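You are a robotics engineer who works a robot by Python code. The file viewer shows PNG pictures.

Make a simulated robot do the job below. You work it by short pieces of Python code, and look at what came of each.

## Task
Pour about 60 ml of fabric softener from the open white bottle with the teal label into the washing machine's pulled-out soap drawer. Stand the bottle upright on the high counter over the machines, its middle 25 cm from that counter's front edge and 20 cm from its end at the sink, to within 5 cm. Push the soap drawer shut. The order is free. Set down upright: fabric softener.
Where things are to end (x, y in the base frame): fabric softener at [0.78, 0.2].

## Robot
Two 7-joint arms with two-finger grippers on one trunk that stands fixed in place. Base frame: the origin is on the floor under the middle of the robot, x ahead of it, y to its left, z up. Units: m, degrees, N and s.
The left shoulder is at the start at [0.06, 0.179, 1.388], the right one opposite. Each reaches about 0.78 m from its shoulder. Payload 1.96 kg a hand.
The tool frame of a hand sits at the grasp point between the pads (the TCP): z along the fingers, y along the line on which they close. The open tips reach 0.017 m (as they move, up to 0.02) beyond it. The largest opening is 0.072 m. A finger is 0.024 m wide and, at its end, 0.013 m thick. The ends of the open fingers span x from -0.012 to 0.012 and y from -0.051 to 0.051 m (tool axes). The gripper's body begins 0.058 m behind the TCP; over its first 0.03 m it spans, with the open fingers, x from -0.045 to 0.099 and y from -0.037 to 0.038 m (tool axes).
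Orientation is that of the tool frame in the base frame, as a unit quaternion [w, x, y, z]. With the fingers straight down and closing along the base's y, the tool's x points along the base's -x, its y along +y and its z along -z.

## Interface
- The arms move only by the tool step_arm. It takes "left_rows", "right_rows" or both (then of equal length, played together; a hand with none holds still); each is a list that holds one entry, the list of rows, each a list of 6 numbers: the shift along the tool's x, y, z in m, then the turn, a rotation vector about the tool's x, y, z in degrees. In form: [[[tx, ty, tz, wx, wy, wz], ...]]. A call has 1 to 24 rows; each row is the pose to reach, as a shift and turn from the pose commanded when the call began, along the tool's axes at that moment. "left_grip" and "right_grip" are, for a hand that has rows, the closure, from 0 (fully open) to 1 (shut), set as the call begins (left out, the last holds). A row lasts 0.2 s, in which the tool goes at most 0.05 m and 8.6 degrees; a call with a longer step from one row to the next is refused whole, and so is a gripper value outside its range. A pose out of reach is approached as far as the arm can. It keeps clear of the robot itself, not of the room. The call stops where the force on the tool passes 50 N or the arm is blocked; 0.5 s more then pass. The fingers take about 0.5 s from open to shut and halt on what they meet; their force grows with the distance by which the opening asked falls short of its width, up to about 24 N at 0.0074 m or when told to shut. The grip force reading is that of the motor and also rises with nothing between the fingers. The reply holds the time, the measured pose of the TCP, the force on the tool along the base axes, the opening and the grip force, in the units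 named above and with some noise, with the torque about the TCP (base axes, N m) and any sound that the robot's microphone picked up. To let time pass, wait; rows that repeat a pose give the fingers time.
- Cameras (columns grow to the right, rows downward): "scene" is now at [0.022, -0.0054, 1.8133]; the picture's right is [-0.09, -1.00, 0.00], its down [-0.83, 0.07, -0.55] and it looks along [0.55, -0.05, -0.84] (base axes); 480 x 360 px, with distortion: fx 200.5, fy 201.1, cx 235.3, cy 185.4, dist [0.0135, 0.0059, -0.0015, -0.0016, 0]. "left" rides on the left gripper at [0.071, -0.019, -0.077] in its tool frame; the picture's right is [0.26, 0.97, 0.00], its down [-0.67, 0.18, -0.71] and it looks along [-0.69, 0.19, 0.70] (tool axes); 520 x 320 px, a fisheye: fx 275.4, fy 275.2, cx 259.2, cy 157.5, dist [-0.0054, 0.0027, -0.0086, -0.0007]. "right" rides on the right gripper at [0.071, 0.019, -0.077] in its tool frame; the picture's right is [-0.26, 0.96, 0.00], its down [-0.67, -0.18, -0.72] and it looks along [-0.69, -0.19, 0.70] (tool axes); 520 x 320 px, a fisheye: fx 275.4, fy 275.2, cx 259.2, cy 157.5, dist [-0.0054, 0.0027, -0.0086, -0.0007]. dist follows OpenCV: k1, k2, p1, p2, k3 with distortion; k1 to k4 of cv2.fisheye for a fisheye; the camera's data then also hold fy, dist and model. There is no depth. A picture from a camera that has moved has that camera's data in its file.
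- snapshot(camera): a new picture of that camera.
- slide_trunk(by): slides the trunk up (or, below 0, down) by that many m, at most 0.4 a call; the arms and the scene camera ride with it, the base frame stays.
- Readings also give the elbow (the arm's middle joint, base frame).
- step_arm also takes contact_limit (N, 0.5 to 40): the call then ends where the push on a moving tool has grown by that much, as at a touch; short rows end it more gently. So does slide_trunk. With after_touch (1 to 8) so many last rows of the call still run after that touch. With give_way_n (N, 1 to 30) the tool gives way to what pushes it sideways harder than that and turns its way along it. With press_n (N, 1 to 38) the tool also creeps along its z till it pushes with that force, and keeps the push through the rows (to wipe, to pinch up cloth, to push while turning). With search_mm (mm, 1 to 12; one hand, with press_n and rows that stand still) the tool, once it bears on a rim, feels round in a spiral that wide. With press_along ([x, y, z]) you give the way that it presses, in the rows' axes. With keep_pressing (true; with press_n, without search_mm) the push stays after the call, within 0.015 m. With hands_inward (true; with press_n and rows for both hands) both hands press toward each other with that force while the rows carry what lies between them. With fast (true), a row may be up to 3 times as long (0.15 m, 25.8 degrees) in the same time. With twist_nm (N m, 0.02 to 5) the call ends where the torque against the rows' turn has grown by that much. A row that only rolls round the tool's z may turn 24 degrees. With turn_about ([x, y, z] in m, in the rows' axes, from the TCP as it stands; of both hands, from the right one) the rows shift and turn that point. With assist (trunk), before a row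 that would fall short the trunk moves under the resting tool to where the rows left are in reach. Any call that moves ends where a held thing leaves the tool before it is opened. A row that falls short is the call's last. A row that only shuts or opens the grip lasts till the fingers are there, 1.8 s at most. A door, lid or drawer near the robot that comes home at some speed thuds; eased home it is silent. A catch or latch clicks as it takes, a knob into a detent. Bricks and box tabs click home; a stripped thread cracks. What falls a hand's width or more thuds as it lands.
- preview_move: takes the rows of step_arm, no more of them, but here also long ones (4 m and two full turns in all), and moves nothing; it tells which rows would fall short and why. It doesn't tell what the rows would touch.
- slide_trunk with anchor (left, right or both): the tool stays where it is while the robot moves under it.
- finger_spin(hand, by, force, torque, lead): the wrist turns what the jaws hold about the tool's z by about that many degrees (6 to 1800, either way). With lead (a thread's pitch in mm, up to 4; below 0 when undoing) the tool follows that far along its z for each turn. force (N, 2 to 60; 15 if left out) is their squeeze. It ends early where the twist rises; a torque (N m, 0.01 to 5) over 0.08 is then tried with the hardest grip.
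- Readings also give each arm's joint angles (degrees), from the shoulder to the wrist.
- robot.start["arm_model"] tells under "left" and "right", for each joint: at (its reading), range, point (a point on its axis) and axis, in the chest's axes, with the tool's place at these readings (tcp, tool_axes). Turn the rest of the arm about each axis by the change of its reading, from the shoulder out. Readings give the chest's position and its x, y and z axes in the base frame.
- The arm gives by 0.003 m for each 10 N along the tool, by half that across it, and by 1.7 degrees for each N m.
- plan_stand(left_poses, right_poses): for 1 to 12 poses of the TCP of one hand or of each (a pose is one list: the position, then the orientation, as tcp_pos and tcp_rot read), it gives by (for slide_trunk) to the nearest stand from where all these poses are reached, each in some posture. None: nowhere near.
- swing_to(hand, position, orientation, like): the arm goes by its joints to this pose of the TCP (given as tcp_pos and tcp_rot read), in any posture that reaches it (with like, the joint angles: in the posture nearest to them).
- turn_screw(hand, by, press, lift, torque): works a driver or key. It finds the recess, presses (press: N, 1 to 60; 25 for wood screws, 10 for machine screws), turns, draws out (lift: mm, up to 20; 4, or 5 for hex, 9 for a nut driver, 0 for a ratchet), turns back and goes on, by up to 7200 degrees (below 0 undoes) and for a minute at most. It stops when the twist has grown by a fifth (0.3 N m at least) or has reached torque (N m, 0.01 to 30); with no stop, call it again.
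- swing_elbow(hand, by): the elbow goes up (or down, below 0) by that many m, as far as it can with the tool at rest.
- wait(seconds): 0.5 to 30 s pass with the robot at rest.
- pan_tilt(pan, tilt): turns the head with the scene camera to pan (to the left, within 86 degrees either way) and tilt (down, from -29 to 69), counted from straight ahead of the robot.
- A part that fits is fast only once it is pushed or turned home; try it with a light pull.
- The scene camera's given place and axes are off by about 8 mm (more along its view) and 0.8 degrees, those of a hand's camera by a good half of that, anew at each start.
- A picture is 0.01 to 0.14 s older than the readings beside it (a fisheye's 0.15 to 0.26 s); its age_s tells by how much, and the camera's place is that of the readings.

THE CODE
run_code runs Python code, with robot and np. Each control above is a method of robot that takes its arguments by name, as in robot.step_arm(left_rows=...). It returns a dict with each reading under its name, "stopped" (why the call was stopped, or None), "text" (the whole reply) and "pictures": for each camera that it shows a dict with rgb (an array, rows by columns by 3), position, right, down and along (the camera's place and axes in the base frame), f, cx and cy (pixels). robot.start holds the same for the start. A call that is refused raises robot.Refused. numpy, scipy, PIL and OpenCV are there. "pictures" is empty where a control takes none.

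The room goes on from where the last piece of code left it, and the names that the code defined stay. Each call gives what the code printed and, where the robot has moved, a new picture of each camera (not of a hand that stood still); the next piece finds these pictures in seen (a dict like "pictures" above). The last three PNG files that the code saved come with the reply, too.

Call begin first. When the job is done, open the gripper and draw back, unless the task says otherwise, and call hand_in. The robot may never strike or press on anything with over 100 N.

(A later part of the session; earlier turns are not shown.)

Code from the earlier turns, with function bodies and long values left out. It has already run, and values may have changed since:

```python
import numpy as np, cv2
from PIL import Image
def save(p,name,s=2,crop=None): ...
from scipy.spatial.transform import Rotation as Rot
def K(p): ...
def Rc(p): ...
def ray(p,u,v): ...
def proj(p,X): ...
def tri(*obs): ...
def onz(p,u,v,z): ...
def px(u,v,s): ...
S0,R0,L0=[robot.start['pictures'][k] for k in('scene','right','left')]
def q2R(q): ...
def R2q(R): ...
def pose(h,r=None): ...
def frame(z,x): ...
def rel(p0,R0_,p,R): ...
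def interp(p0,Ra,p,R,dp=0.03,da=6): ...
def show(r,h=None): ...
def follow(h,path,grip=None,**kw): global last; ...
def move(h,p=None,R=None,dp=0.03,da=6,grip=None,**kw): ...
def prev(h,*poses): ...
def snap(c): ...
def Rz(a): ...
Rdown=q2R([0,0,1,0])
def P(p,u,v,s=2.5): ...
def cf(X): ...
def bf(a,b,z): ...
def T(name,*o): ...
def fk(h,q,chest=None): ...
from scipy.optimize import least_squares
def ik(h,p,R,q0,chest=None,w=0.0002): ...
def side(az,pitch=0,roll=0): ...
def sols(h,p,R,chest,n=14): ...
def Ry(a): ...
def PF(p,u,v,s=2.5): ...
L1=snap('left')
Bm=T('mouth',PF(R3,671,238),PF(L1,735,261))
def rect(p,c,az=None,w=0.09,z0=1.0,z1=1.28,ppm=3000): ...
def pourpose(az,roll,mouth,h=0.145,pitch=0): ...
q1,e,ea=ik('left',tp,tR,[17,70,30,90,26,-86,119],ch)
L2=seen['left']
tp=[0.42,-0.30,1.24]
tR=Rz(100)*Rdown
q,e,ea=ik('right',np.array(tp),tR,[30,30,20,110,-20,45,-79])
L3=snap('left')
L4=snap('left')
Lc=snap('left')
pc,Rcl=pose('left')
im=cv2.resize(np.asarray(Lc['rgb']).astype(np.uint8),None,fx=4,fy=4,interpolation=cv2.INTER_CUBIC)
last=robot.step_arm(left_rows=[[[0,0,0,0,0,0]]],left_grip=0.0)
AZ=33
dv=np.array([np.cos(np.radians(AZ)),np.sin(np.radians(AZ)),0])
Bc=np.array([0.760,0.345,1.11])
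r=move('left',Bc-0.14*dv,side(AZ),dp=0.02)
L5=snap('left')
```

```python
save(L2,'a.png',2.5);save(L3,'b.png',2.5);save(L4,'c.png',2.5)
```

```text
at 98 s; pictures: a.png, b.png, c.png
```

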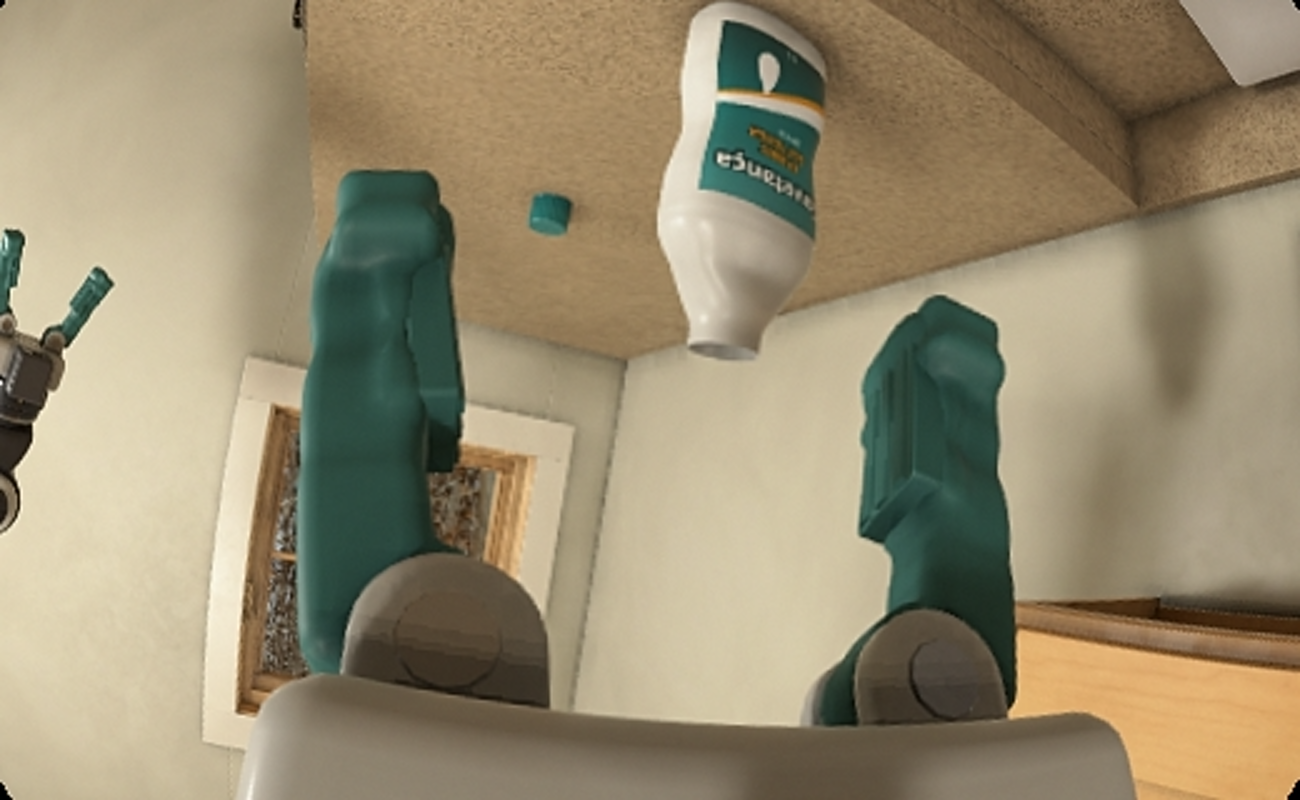

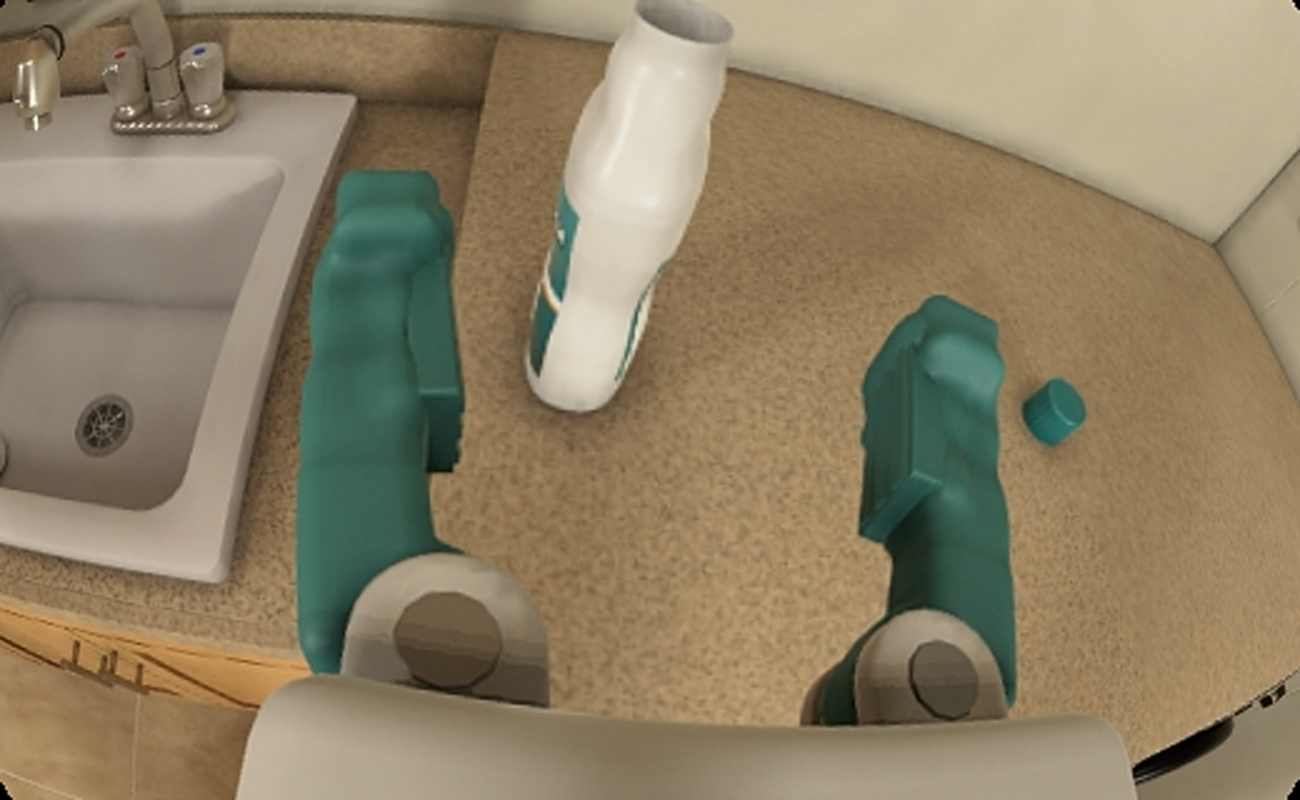

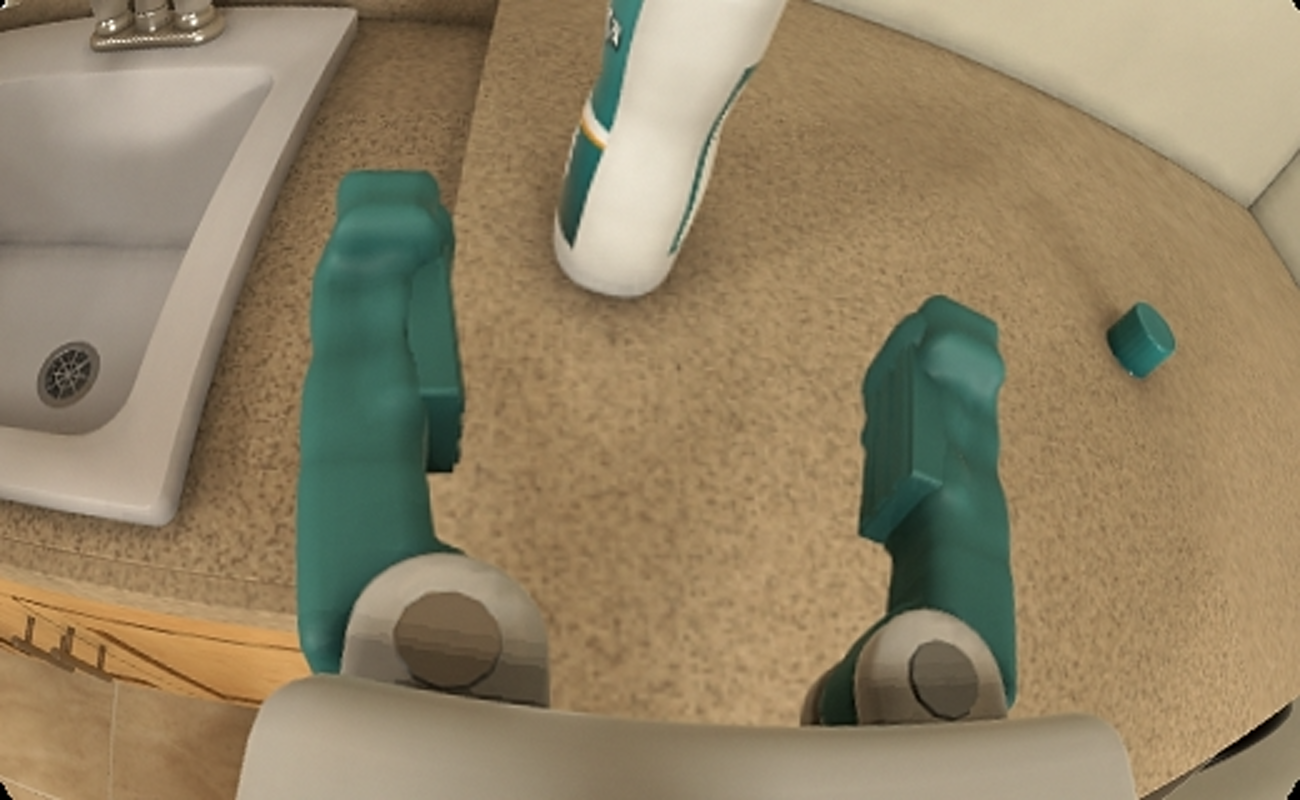

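```python
def corr(p,x):
    q=dict(p);M=Rc(p);U,_,Vt=np.linalg.svd(M);M=U@Vt
    q['position']=p['position']+M@x[:3];M=M@Rot.from_rotvec(x[3:6]).as_matrix()
    q['right'],q['down'],q['along']=M.T;return q
feats=dict(
 far=[P(L0,184,657),P(L2,626,361),P(L3,1214,245),P(L4,1250,208),P(L5,1223,217)],
 cap=[P(L0,149,478),P(L2,550,214),P(L3,1054,411),P(L4,1141,340),P(L5,1204,360)],
 mouth=[P(L0,265,586),PF(L1,735,261),P(L2,722,351),P(L3,684,18)],
 back=[P(L0,633,541),PF(L1,163,508),P(L2,1139,206),P(L3,498,35)],
 drain=[P(L0,814,53),P(L3,104,425),P(L4,68,374)],
 sinkb=[P(L0,730,446),PF(L1,32,657),P(L2,1243,85),P(L3,355,96),P(L4,356,10),P(L5,261,70)],
 lab=[PF(L1,727,706),P(L2,722,19),P(L3,541,377),P(L4,573,249),P(L5,555,302)],
 band=[PF(L1,744,603),P(L2,718,92),P(L3,558,314),P(L4,604,150),P(L5,601,131)],
)
# camera in tool frame
Lt=dict(Lc);Lt['position']=np.array([0.071,-0.019,-0.077]);Mt=Rcl.inv().as_matrix()@Rc(Lc);Lt['right'],Lt['down'],Lt['along']=Mt.T
print(Rcl.inv().apply(Lc['position']-pc))
Lt['position']=Rcl.inv().apply(Lc['position']-pc)
def c4(u,v): return px(u+600,v+200,4)
pairs=[(px(457,390,2.5),px(912,473,2.5)),(px(447,640,2.5),px(944,680,2.5)),(c4(365,505),c4(683,552)),(px(452,469,2.5),px(862,535,2.5))]
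names=list(feats)
X0=np.concatenate([tri(*feats[n])[0] for n in names]+[[0.01,0.036,-0.02],[0.015,0.036,-0.05],[0.01,0.015,-0.02],[-0.01,0.036,-0.02]])
def res(v):
    x=v[:6];X=v[6:].reshape(-1,3);r=[x[:3]/0.003,x[3:]/np.radians(0.5)]
    for i,n in enumerate(names):
        for p,u,w in feats[n]: r.append((proj(corr(p,x),X[i])[0]-[u,w])/1.0)
    c=corr(Lt,x)
    for j,(a,b) in enumerate(pairs):
        Y=X[len(names)+j];r.append((proj(c,Y*[1,-1,1])[0]-a)/1.0);r.append((proj(c,Y)[0]-b)/1.0)
    r.append([(X[len(names)][1]-0.036)/0.001])
    return np.concatenate(r)
s=least_squares(res,np.r_[np.zeros(6),X0],loss='soft_l1',x_scale=0.01)
xL=s.x[:6];print(xL[:3],np.degrees(xL[3:]),np.sqrt(np.mean(s.fun**2)))
for n,X in zip(names+['p']*4,s.x[6:].reshape(-1,3)): print(n,X,cf(X))
print(s.fun.round(1))
Bm=s.x[6:].reshape(-1,3)[2]
Image.fromarray(np.hstack([rect(corr(L4,xL),Bm,z0=0.96),rect(corr(L5,xL),Bm,z0=0.96)])).save('a.png')
```

```text
[ 0.0713 -0.0198 -0.0786]
[-0.008   0.0016 -0.0001] [-0.5904 -0.1122 -0.0465] 0.6775507677011585
far [ 1.879  -0.2112  1.0304] [1.2855 0.7115 1.0304]
cap [1.0129 0.0372 1.0432] [0.49   0.2886 1.0432]
mouth [0.7497 0.3431 1.26  ] [0.0881 0.3258 1.26  ]
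back [0.9647 0.6817 1.0286] [0.0076 0.7187 1.0286]
drain [0.4406 0.7506 0.7104] [-0.4173  0.4042  0.7104]
sinkb [0.8478 0.7688 0.9476] [-0.137   0.7001  0.9476]
lab [0.6983 0.3308 1.0493] [0.0597 0.2812 1.0493]
band [0.7023 0.3318 1.1049] [0.0619 0.2847 1.1049]
p [-0.002   0.0355 -0.0165] [-0.2389 -0.4177 -0.0165]
p [-0.0001  0.0303 -0.0528] [-0.2339 -0.4201 -0.0528]
p [-0.002   0.0147 -0.0202] [-0.2245 -0.4327 -0.0202]
p [-0.0188  0.0351 -0.0178] [-0.2507 -0.4296 -0.0178]
[-2.7  0.5 -0.  -1.2 -0.2 -0.1 -0.7  0.4 -0.4  0.   0.1  0.  -0.3  0.3 -1.1 -0.3  0.3 -0.5  0.2  0.3  0.3  0.3 -0.2 -0.2  0.1 -0.   1.2 -0.8 -1.2
  0.5  1.6 -0.2  0.5 -0.   0.5  1.1 -0.1 -1.2 -1.3  0.5 -0.6 -0.2  0.  -0.1  0.1  0.2 -0.  -0.3  0.  -0.1  1.2 -0.3 -2.5  0.5  0.6  0.   0.5 -0.3
 -1.2  0.3 -0.6  0.   1.4  1.4  0.   0.1  0.6 -0.4 -0.5  0.7 -0.9 -0.2  0.6 -0.1  0.6 -0.4  0.3 -0.3 -0.4  0.2 -0.2  0.2  0.  -0.3 -0.   0.1 -0.
 -0.2  0.1 -0.8 -0.1  0.9 -0.1  0.5  0.1 -0.6 -0.5]
view az 30.646776442391413 dist 0.2774536227186274 [0.511  0.2017 1.2717]
view az 26.606164279704487 dist 0.20907487324615875 [0.5628 0.2495 1.1792]
at 98 s; pictures: a.png
```

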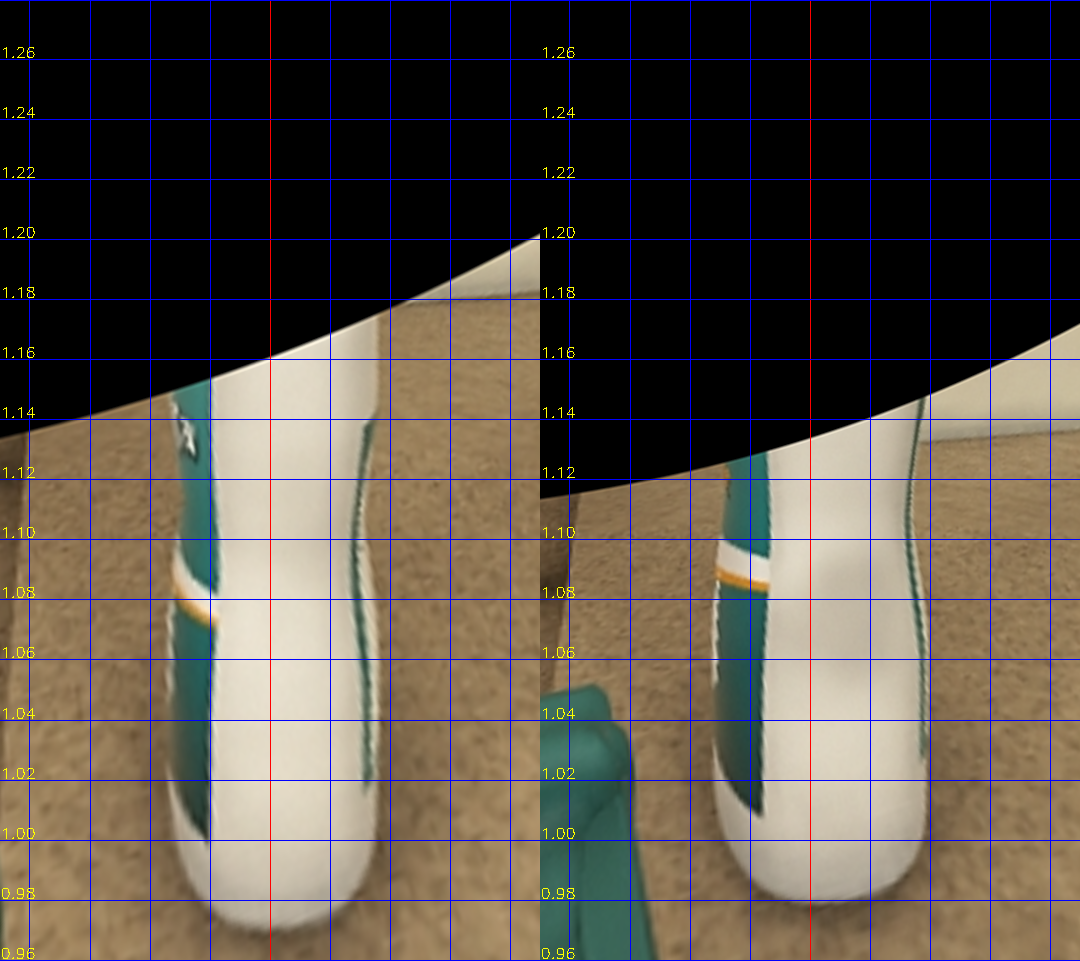

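```python
def res2(v):
    r=res(v)[:-1];X=v[6:].reshape(-1,3);n=len(names)
    return np.r_[r,(X[n]*[-1,1,1]-X[n+3])/0.001,(X[n][0]-X[n+2][0])/0.0005]
s=least_squares(res2,np.r_[np.zeros(6),X0],loss='soft_l1',x_scale=0.01)
xL=s.x[:6];print(xL[:3],np.degrees(xL[3:]),np.sqrt(np.mean(s.fun**2)))
for n,X in zip(names+['p']*4,s.x[6:].reshape(-1,3)): print(n,X)
print(s.fun.round(1))
Bm=s.x[6:].reshape(-1,3)[2]
Image.fromarray(np.hstack([rect(corr(L1,xL),Bm,z0=0.98),rect(corr(L3,xL),Bm,z0=0.98),rect(corr(L5,xL),Bm,z0=0.98)])).save('a.png')
```

```text
[-0.0042  0.0019  0.0013] [-0.5355 -0.297  -0.1031] 0.6572620066120635
far [ 1.8673 -0.2055  1.0317]
cap [1.0148 0.0369 1.0427]
mouth [0.7547 0.3432 1.2587]
back [0.9683 0.6833 1.0267]
drain [0.441  0.7521 0.7078]
sinkb [0.8501 0.7703 0.9464]
lab [0.7032 0.3306 1.0462]
band [0.7076 0.3317 1.1027]
p [ 0.0074  0.0306 -0.0243]
p [ 0.0092  0.0261 -0.0557]
p [ 0.0074  0.0127 -0.0274]
p [-0.0076  0.0305 -0.0249]
[-1.4  0.6  0.4 -1.1 -0.6 -0.2 -0.5  0.  -0.   0.   0.2  0.1 -0.1  0.2 -0.7 -0.4  0.2 -0.4  0.   0.5  0.3  0.4 -0.2 -0.2 -0.  -0.   0.7 -0.3 -1.5
 -0.2  1.  -0.1  0.3 -0.4  0.3  1.5  0.  -1.3 -1.1  0.5 -0.6 -0.2  0.  -0.2  0.1  0.2 -0.  -0.3 -0.1  0.4  1.4 -0.4 -2.2  0.5  0.6 -0.   0.4 -0.2
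 -1.4  0.4 -0.7 -0.   0.9  1.6  0.5 -0.3  0.8 -0.4 -1.1  0.9 -1.  -0.1  0.1  0.3  1.2 -1.2  0.5 -0.5 -1.4  0.7  0.1  0.3  0.2 -0.1  0.  -0.1  0.
  0.1  0.2 -0.9 -0.   1.  -0.2  0.2 -0.1 -0.5  0.1  0.1  0.6  0.1]
view az -26.5600194335758 dist 0.33622325514137097 [0.4539 0.4936 1.2345]
view az 31.038837041947723 dist 0.2811922976096803 [0.5137 0.1982 1.38  ]
view az 27.069196810610052 dist 0.21234320359473086 [0.5656 0.2466 1.1791]
at 98 s; pictures: a.png
```

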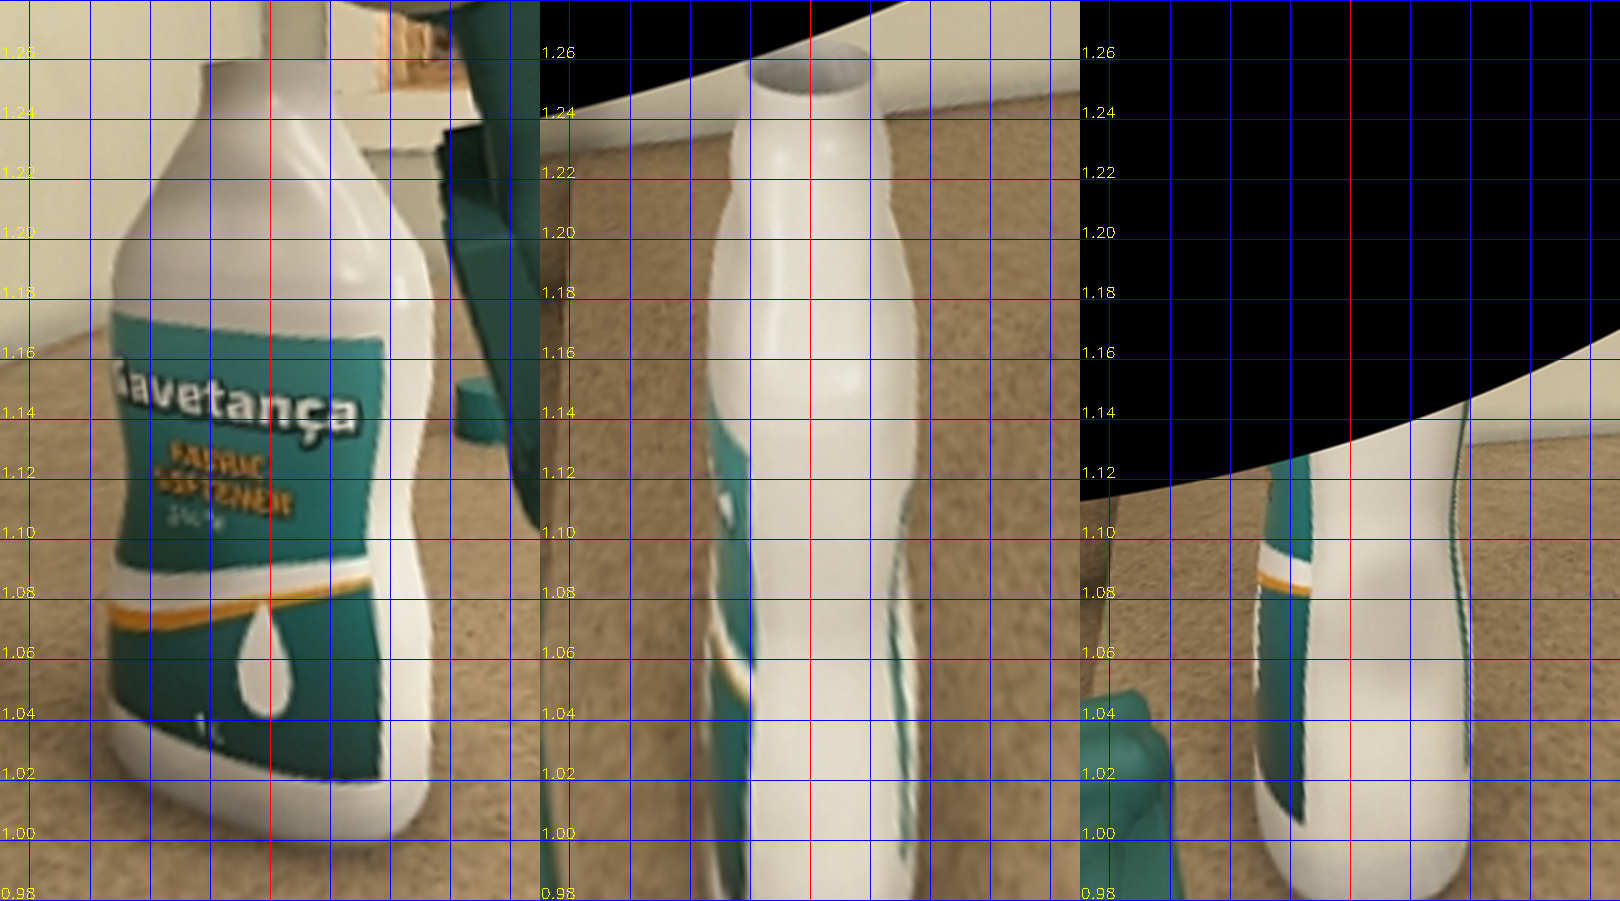

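```python
Bc=np.array([0.756,0.342,1.112])
r=move('left',Bc-0.10*dv,side(AZ),dp=0.015)
r=move('left',Bc-0.06*dv,side(AZ),dp=0.005,contact_limit=3);show(r,'left')
last=robot.wait(seconds=0.6)
L6=snap('left')
def overlay(p,c,az,s=2.5,A=0.056,B=0.035,n=2.4,zs=((1.045,1),(1.112,0.905),(1.17,1))):
    im=cv2.resize(np.asarray(p['rgb']).astype(np.uint8),None,fx=s,fy=s,interpolation=cv2.INTER_CUBIC)
    t=np.linspace(0,2*np.pi,80);d=Rz(az)
    for z,k in zs:
        pts=np.c_[k*A*np.sign(np.cos(t))*abs(np.cos(t))**(2/n),k*B*np.sign(np.sin(t))*abs(np.sin(t))**(2/n),0*t]
        uv=proj(corr(p,xL),d.apply(pts)+[c[0],c[1],z])
        cv2.polylines(im,[((uv+.5)*s-.5).astype(np.int32)],True,(255,0,0),1)
    return im
Image.fromarray(overlay(L6,Bc,AZ)).save('a.png')
Image.fromarray(overlay(L5,Bc,AZ)).save('b.png')
```

```text
left pos [0.704, 0.3095, 1.1127] rot [-0.199, 0.679, 0.203, 0.677] F [0.1, 0.2, 0.2] T [0.0, -0.02, -0.02] gap 0.072 0.0 
   j [25.5, 76.4, 34.7, 72.3, 15.5, -66.0, 139.2] elb [0.3102, 0.2751, 1.3145]
t 101.1 stopped None chest [0.0035, -0.0005, 1.2784]
at 102 s; pictures: scene, left, a.png, b.png
```

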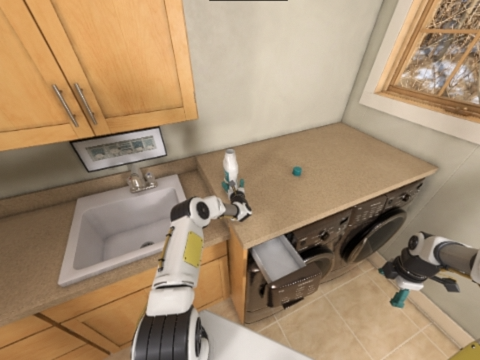

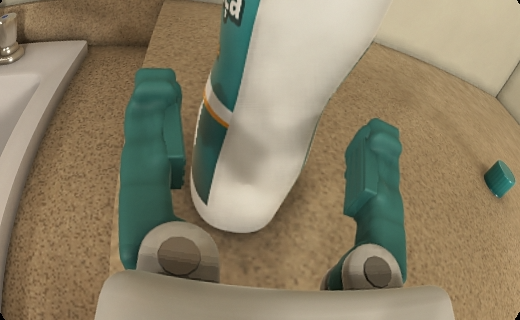

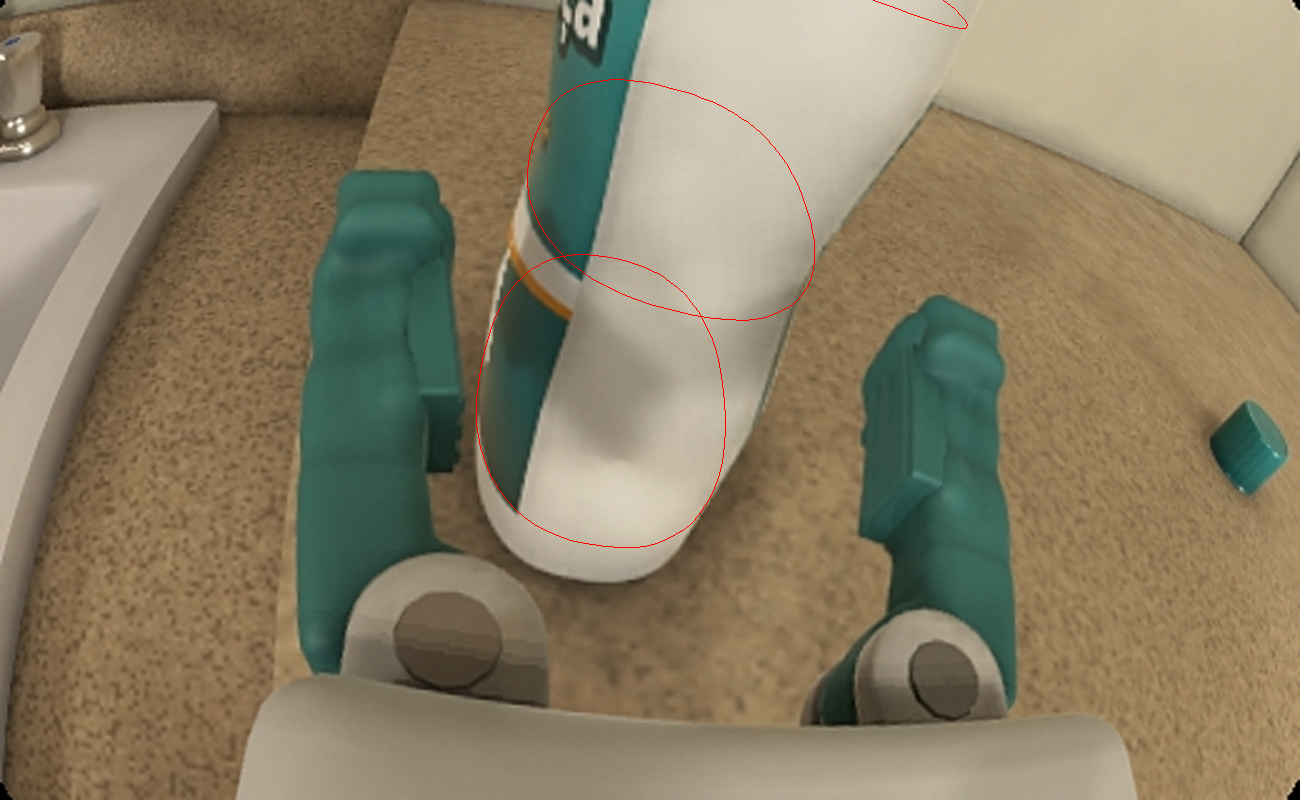

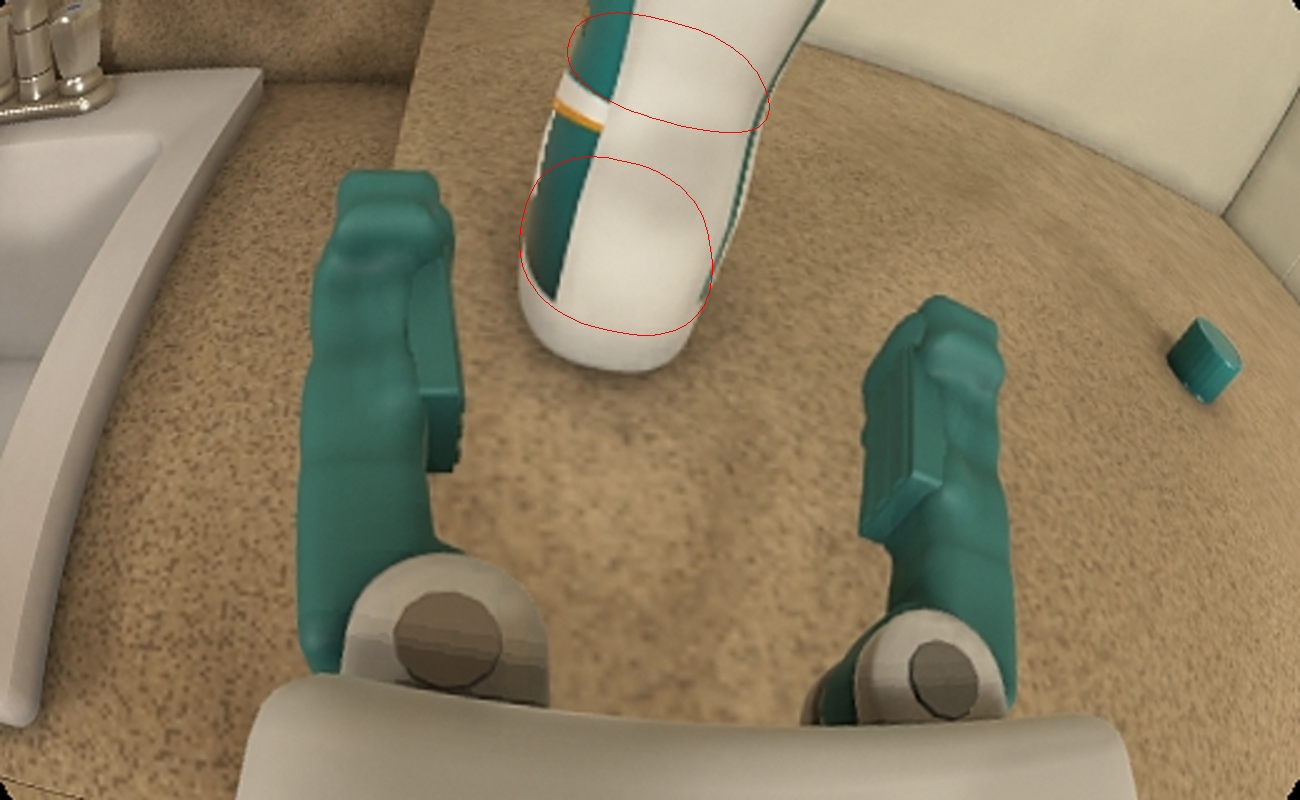

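```python
r=move('left',Bc-0.025*dv,side(AZ),dp=0.004,contact_limit=3);show(r,'left')
last=robot.wait(seconds=1);print(last['left_mean force'])
L7=snap('left');Image.fromarray(overlay(L7,Bc,AZ)).save('a.png')
p,R=pose('left');print(R.inv().apply(Bc-p))
```

```text
left pos [0.7361, 0.3274, 1.1104] rot [-0.2, 0.676, 0.203, 0.679] F [-0.4, 0.4, -0.7] T [0.0, 0.0, 0.01] gap 0.072 0.0 
   j [22.9, 82.0, 34.1, 57.9, 15.1, -58.2, 137.6] elb [0.3188, 0.2669, 1.2887]
t 104.1 stopped None chest [0.0036, -0.0006, 1.2784]
[-0.2, 0.04, 0.0]
[ 0.0017 -0.0012  0.0249]
at 105 s; pictures: scene, left, a.png
```

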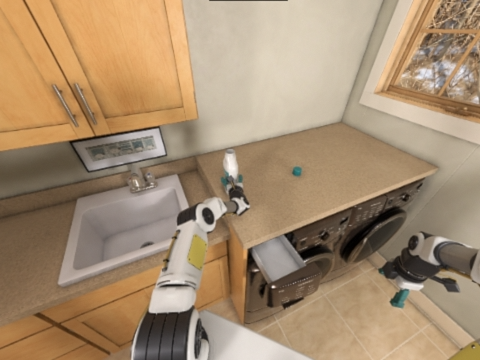

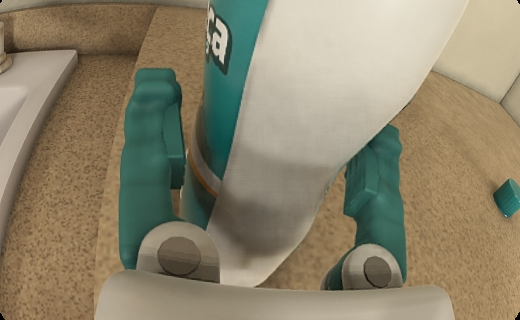

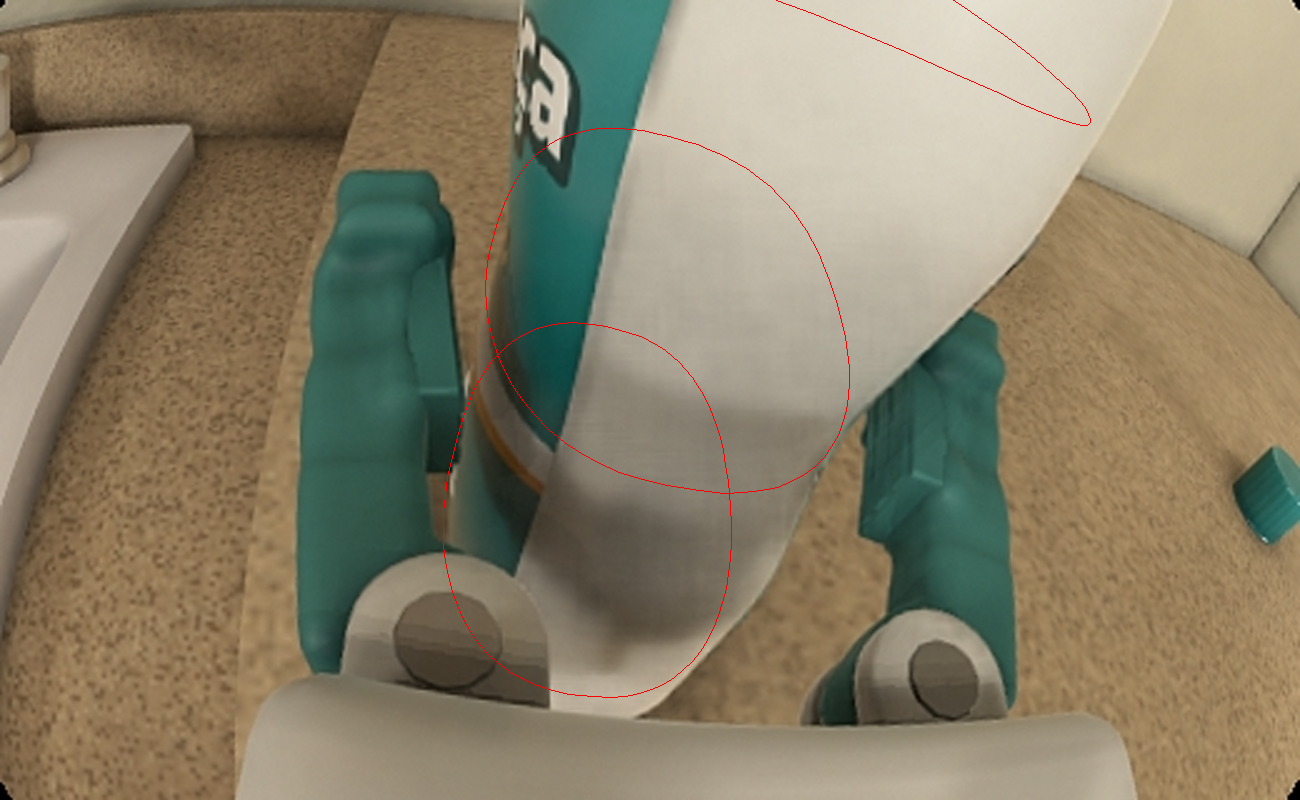

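```python
rows=[[0.002*min(1,i/3),0,0.002*i,0,0,0] for i in range(1,12)]
last=robot.step_arm(left_rows=[rows],contact_limit=2.0);show(last,'left')
last=robot.wait(seconds=1.5);print(last['left_mean force'])
L8=snap('left');Image.fromarray(overlay(L8,Bc,AZ)).save('a.png')
p,R=pose('left');print(R.inv().apply(Bc-p))
```

```text
left pos [0.754, 0.3402, 1.1136] rot [-0.2, 0.676, 0.203, 0.679] F [-0.5, 0.4, -0.4] T [0.0, -0.01, 0.02] gap 0.072 0.0 
   j [21.0, 85.8, 34.1, 47.7, 15.5, -52.4, 135.8] elb [0.3184, 0.2586, 1.2702]
t 107.7 stopped None chest [0.0036, -0.0006, 1.2784]
[-0.01, -0.27, 0.22]
[-0.0015 -0.0004  0.0027]
at 109 s; pictures: scene, left, a.png
```

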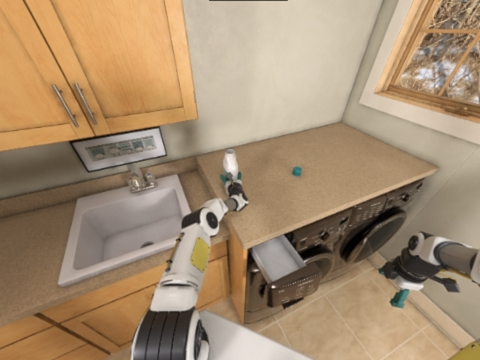

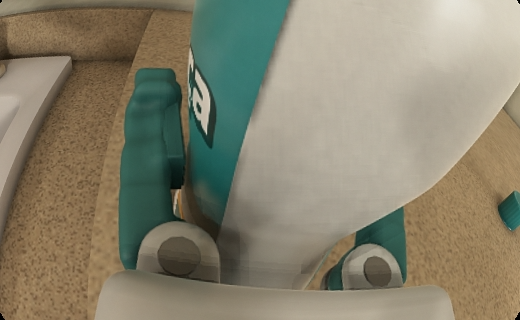

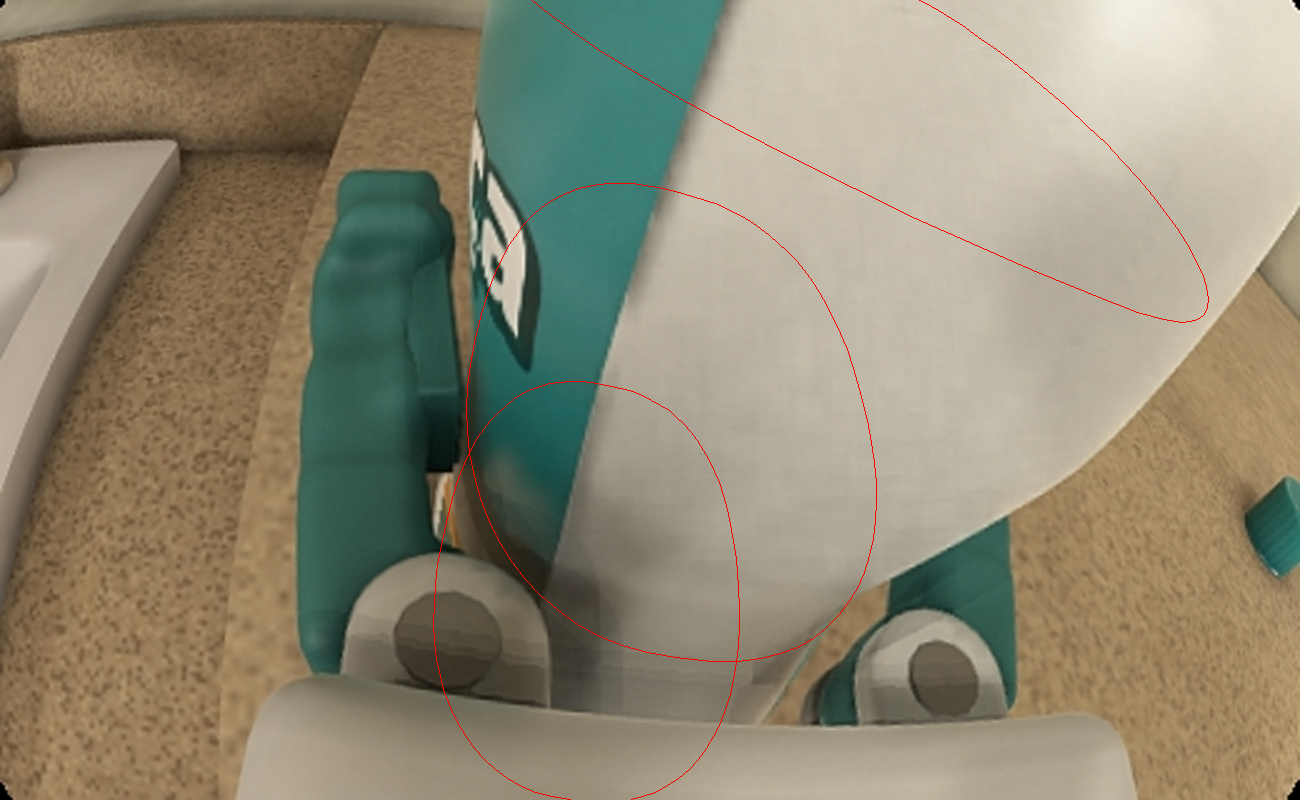

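```python
last=robot.step_arm(left_rows=[[[0,0,0,0,0,0]]*4],left_grip=1.0);show(last,'left')
last=robot.wait(seconds=1.5);print(last['left_mean force']);show(last,'left')
L9=snap('left');Image.fromarray(overlay(L9,Bc,AZ)).save('a.png')
pg,Rg=pose('left')
```

```text
left pos [0.7542, 0.3403, 1.1136] rot [-0.203, 0.678, 0.2, 0.678] F [-1.5, -1.3, 0.7] T [-0.02, 0.02, 0.01] gap 0.0699 23.7 
   j [20.8, 85.9, 34.0, 47.4, 15.7, -52.2, 135.3] elb [0.32, 0.2547, 1.2682]
t 110.3 stopped None chest [0.0033, -0.0009, 1.2784]
[-1.0, -1.19, 0.66]
left pos [0.7543, 0.3403, 1.1136] rot [-0.203, 0.678, 0.199, 0.678] F [-1.4, -0.5, 0.8] T [-0.03, -0.01, -0.05] gap 0.0699 23.7 
   j [20.9, 85.9, 34.0, 47.4, 15.7, -52.1, 135.2] elb [0.32, 0.2547, 1.2682]
t 111.8 stopped None chest [0.0033, -0.0009, 1.2784]
at 112 s; pictures: scene, left, a.png
```

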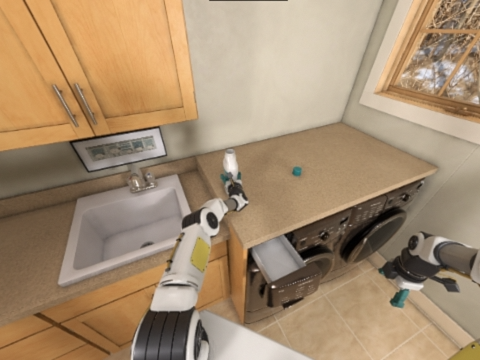

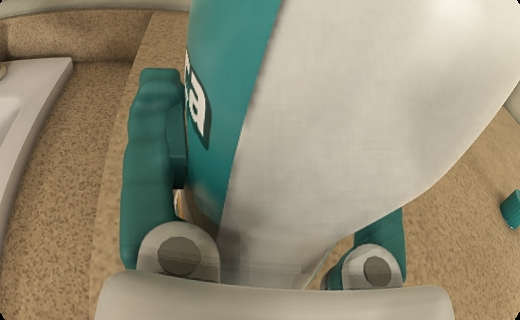

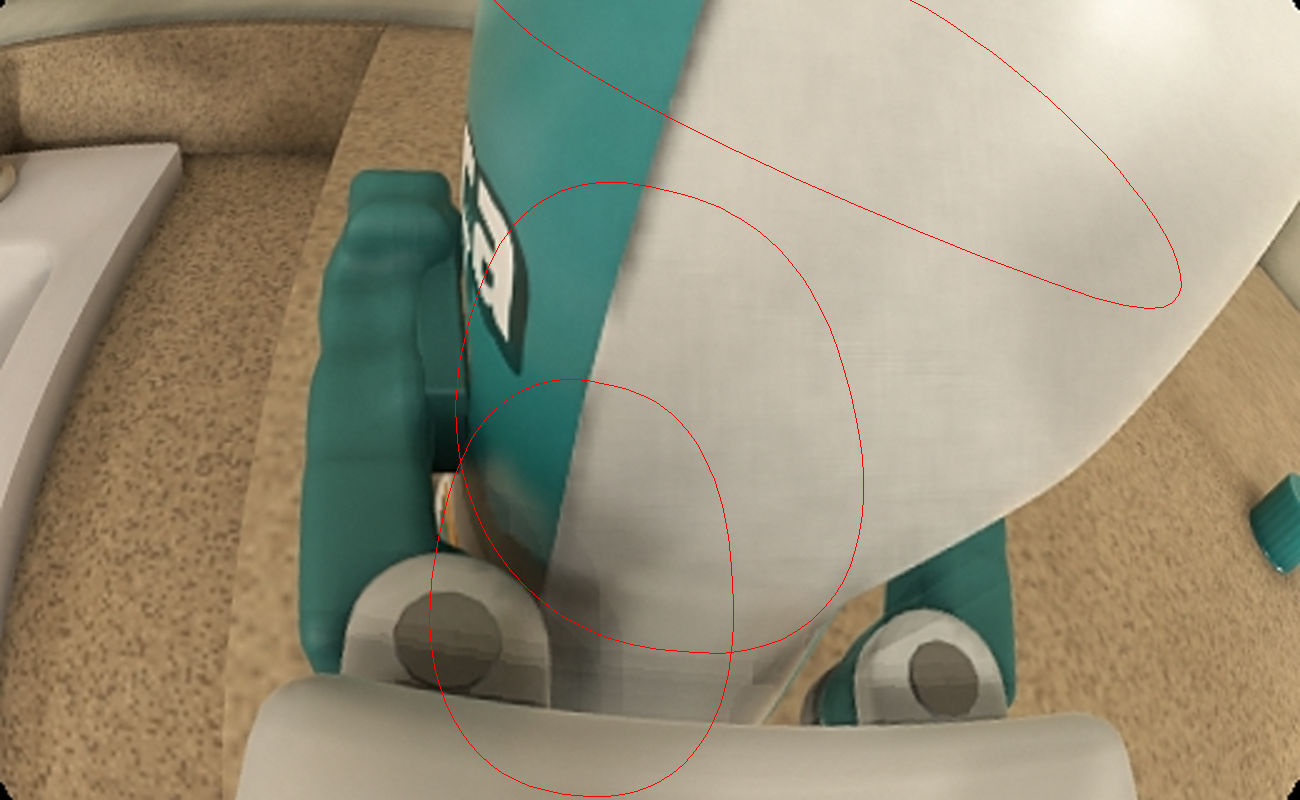

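```python
r=move('left',pg+[0,0,0.02],Rg,dp=0.003);show(r,'left')
last=robot.wait(seconds=10);print(last['left_mean force']);show(last,'left')
L10=snap('left');save(L10,'a.png',2.5)
```

```text
left pos [0.7545, 0.3396, 1.1328] rot [-0.203, 0.678, 0.201, 0.677] F [-0.1, -1.2, -6.3] T [-0.02, 0.01, 0.02] gap 0.0699 23.7 
   j [22.2, 81.9, 34.8, 51.9, 17.0, -52.9, 133.9] elb [0.3192, 0.2648, 1.2892]
t 114.4 stopped None chest [0.0035, 0.0011, 1.2778]
[0.04, 0.04, -5.9]
left pos [0.7543, 0.34, 1.1328] rot [-0.203, 0.678, 0.202, 0.677] F [0.5, -0.1, -6.3] T [0.0, 0.01, 0.05] gap 0.0699 24.2 
   j [22.3, 81.9, 34.7, 52.0, 16.9, -52.9, 134.0] elb [0.3183, 0.2623, 1.2909]
t 124.4 stopped None chest [0.0035, 0.0011, 1.2778]
at 124 s; pictures: scene, left, a.png
```

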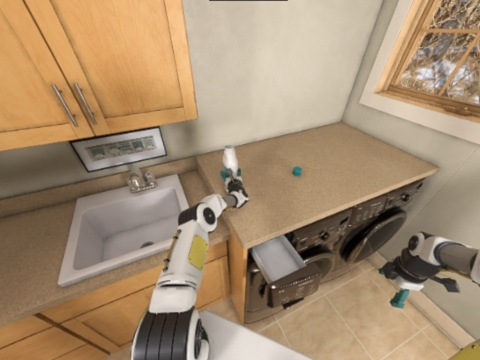

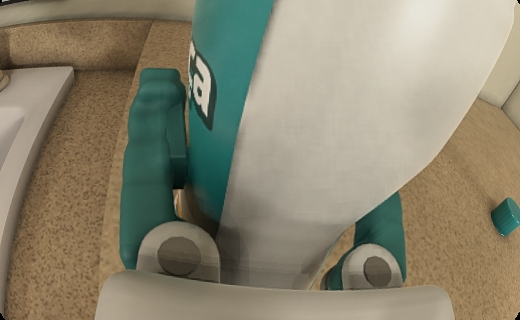

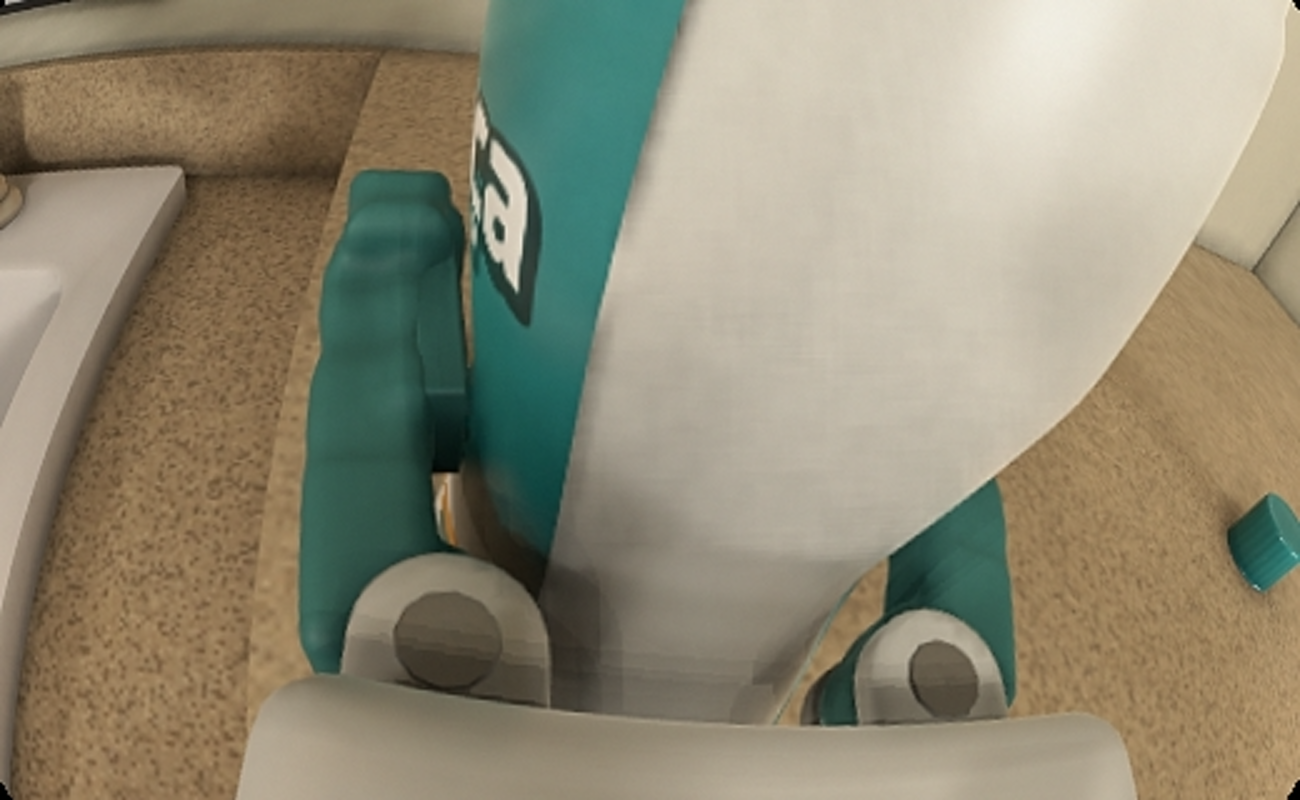

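```python
last=robot.wait(seconds=20);print(last['left_mean force'])
L11=snap('left')
d=np.abs(L11['rgb'].astype(int)-L10['rgb'].astype(int)).sum(2)
save(np.clip(d*2,0,255),'d.png',2)
tp=[0.52,-0.12,1.15];tR=Rz(75)*Ry(-30)*Rdown
prev('right',(tp,tR))
```

```text
[-0.04, 0.01, -6.03]
every row is in reach
at 144 s; pictures: scene, d.png
```

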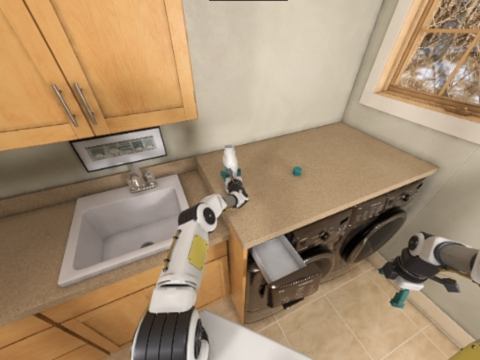

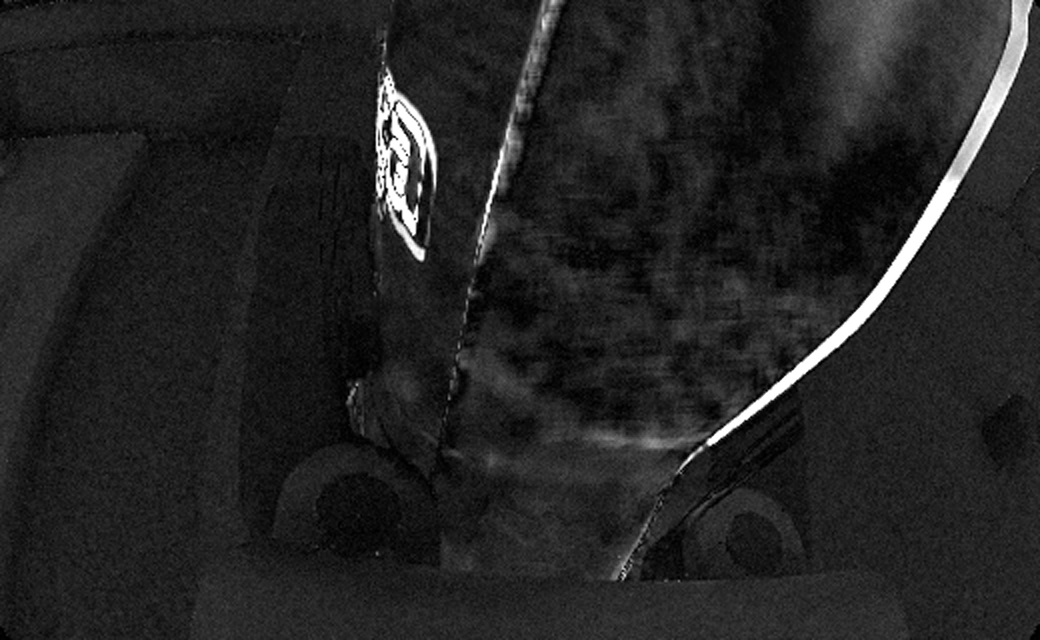

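```python
r=move('right',tp,tR);show(r,'right')
R5=snap('right');L12=snap('left')
save(R5['rgb'][::-1,::-1],'r.png',2.5)
d=np.abs(L12['rgb'].astype(int)-L11['rgb'].astype(int)).sum(2)
save(np.clip(d*2,0,255),'d.png',2)
Image.fromarray(rect(R5,Bc,w=0.12,z0=1.0,z1=1.30)).save('a.png')
```

```text
right pos [0.5195, -0.1184, 1.1504] rot [0.206, -0.589, 0.765, 0.16] F [-0.3, 0.6, -0.9] T [-0.01, -0.03, -0.03] gap 0.072 0.1 
   j [33.6, 37.3, 37.3, 98.4, 11.6, 44.5, -86.7] elb [0.2246, -0.2647, 1.4759]
t 146.3 stopped None chest [0.0038, 0.0014, 1.2778]
view az 63.12140938049201 dist 0.6210995411365235 [ 0.4752 -0.212   1.181 ]
at 146 s; pictures: scene, right, r.png, d.png, a.png
```

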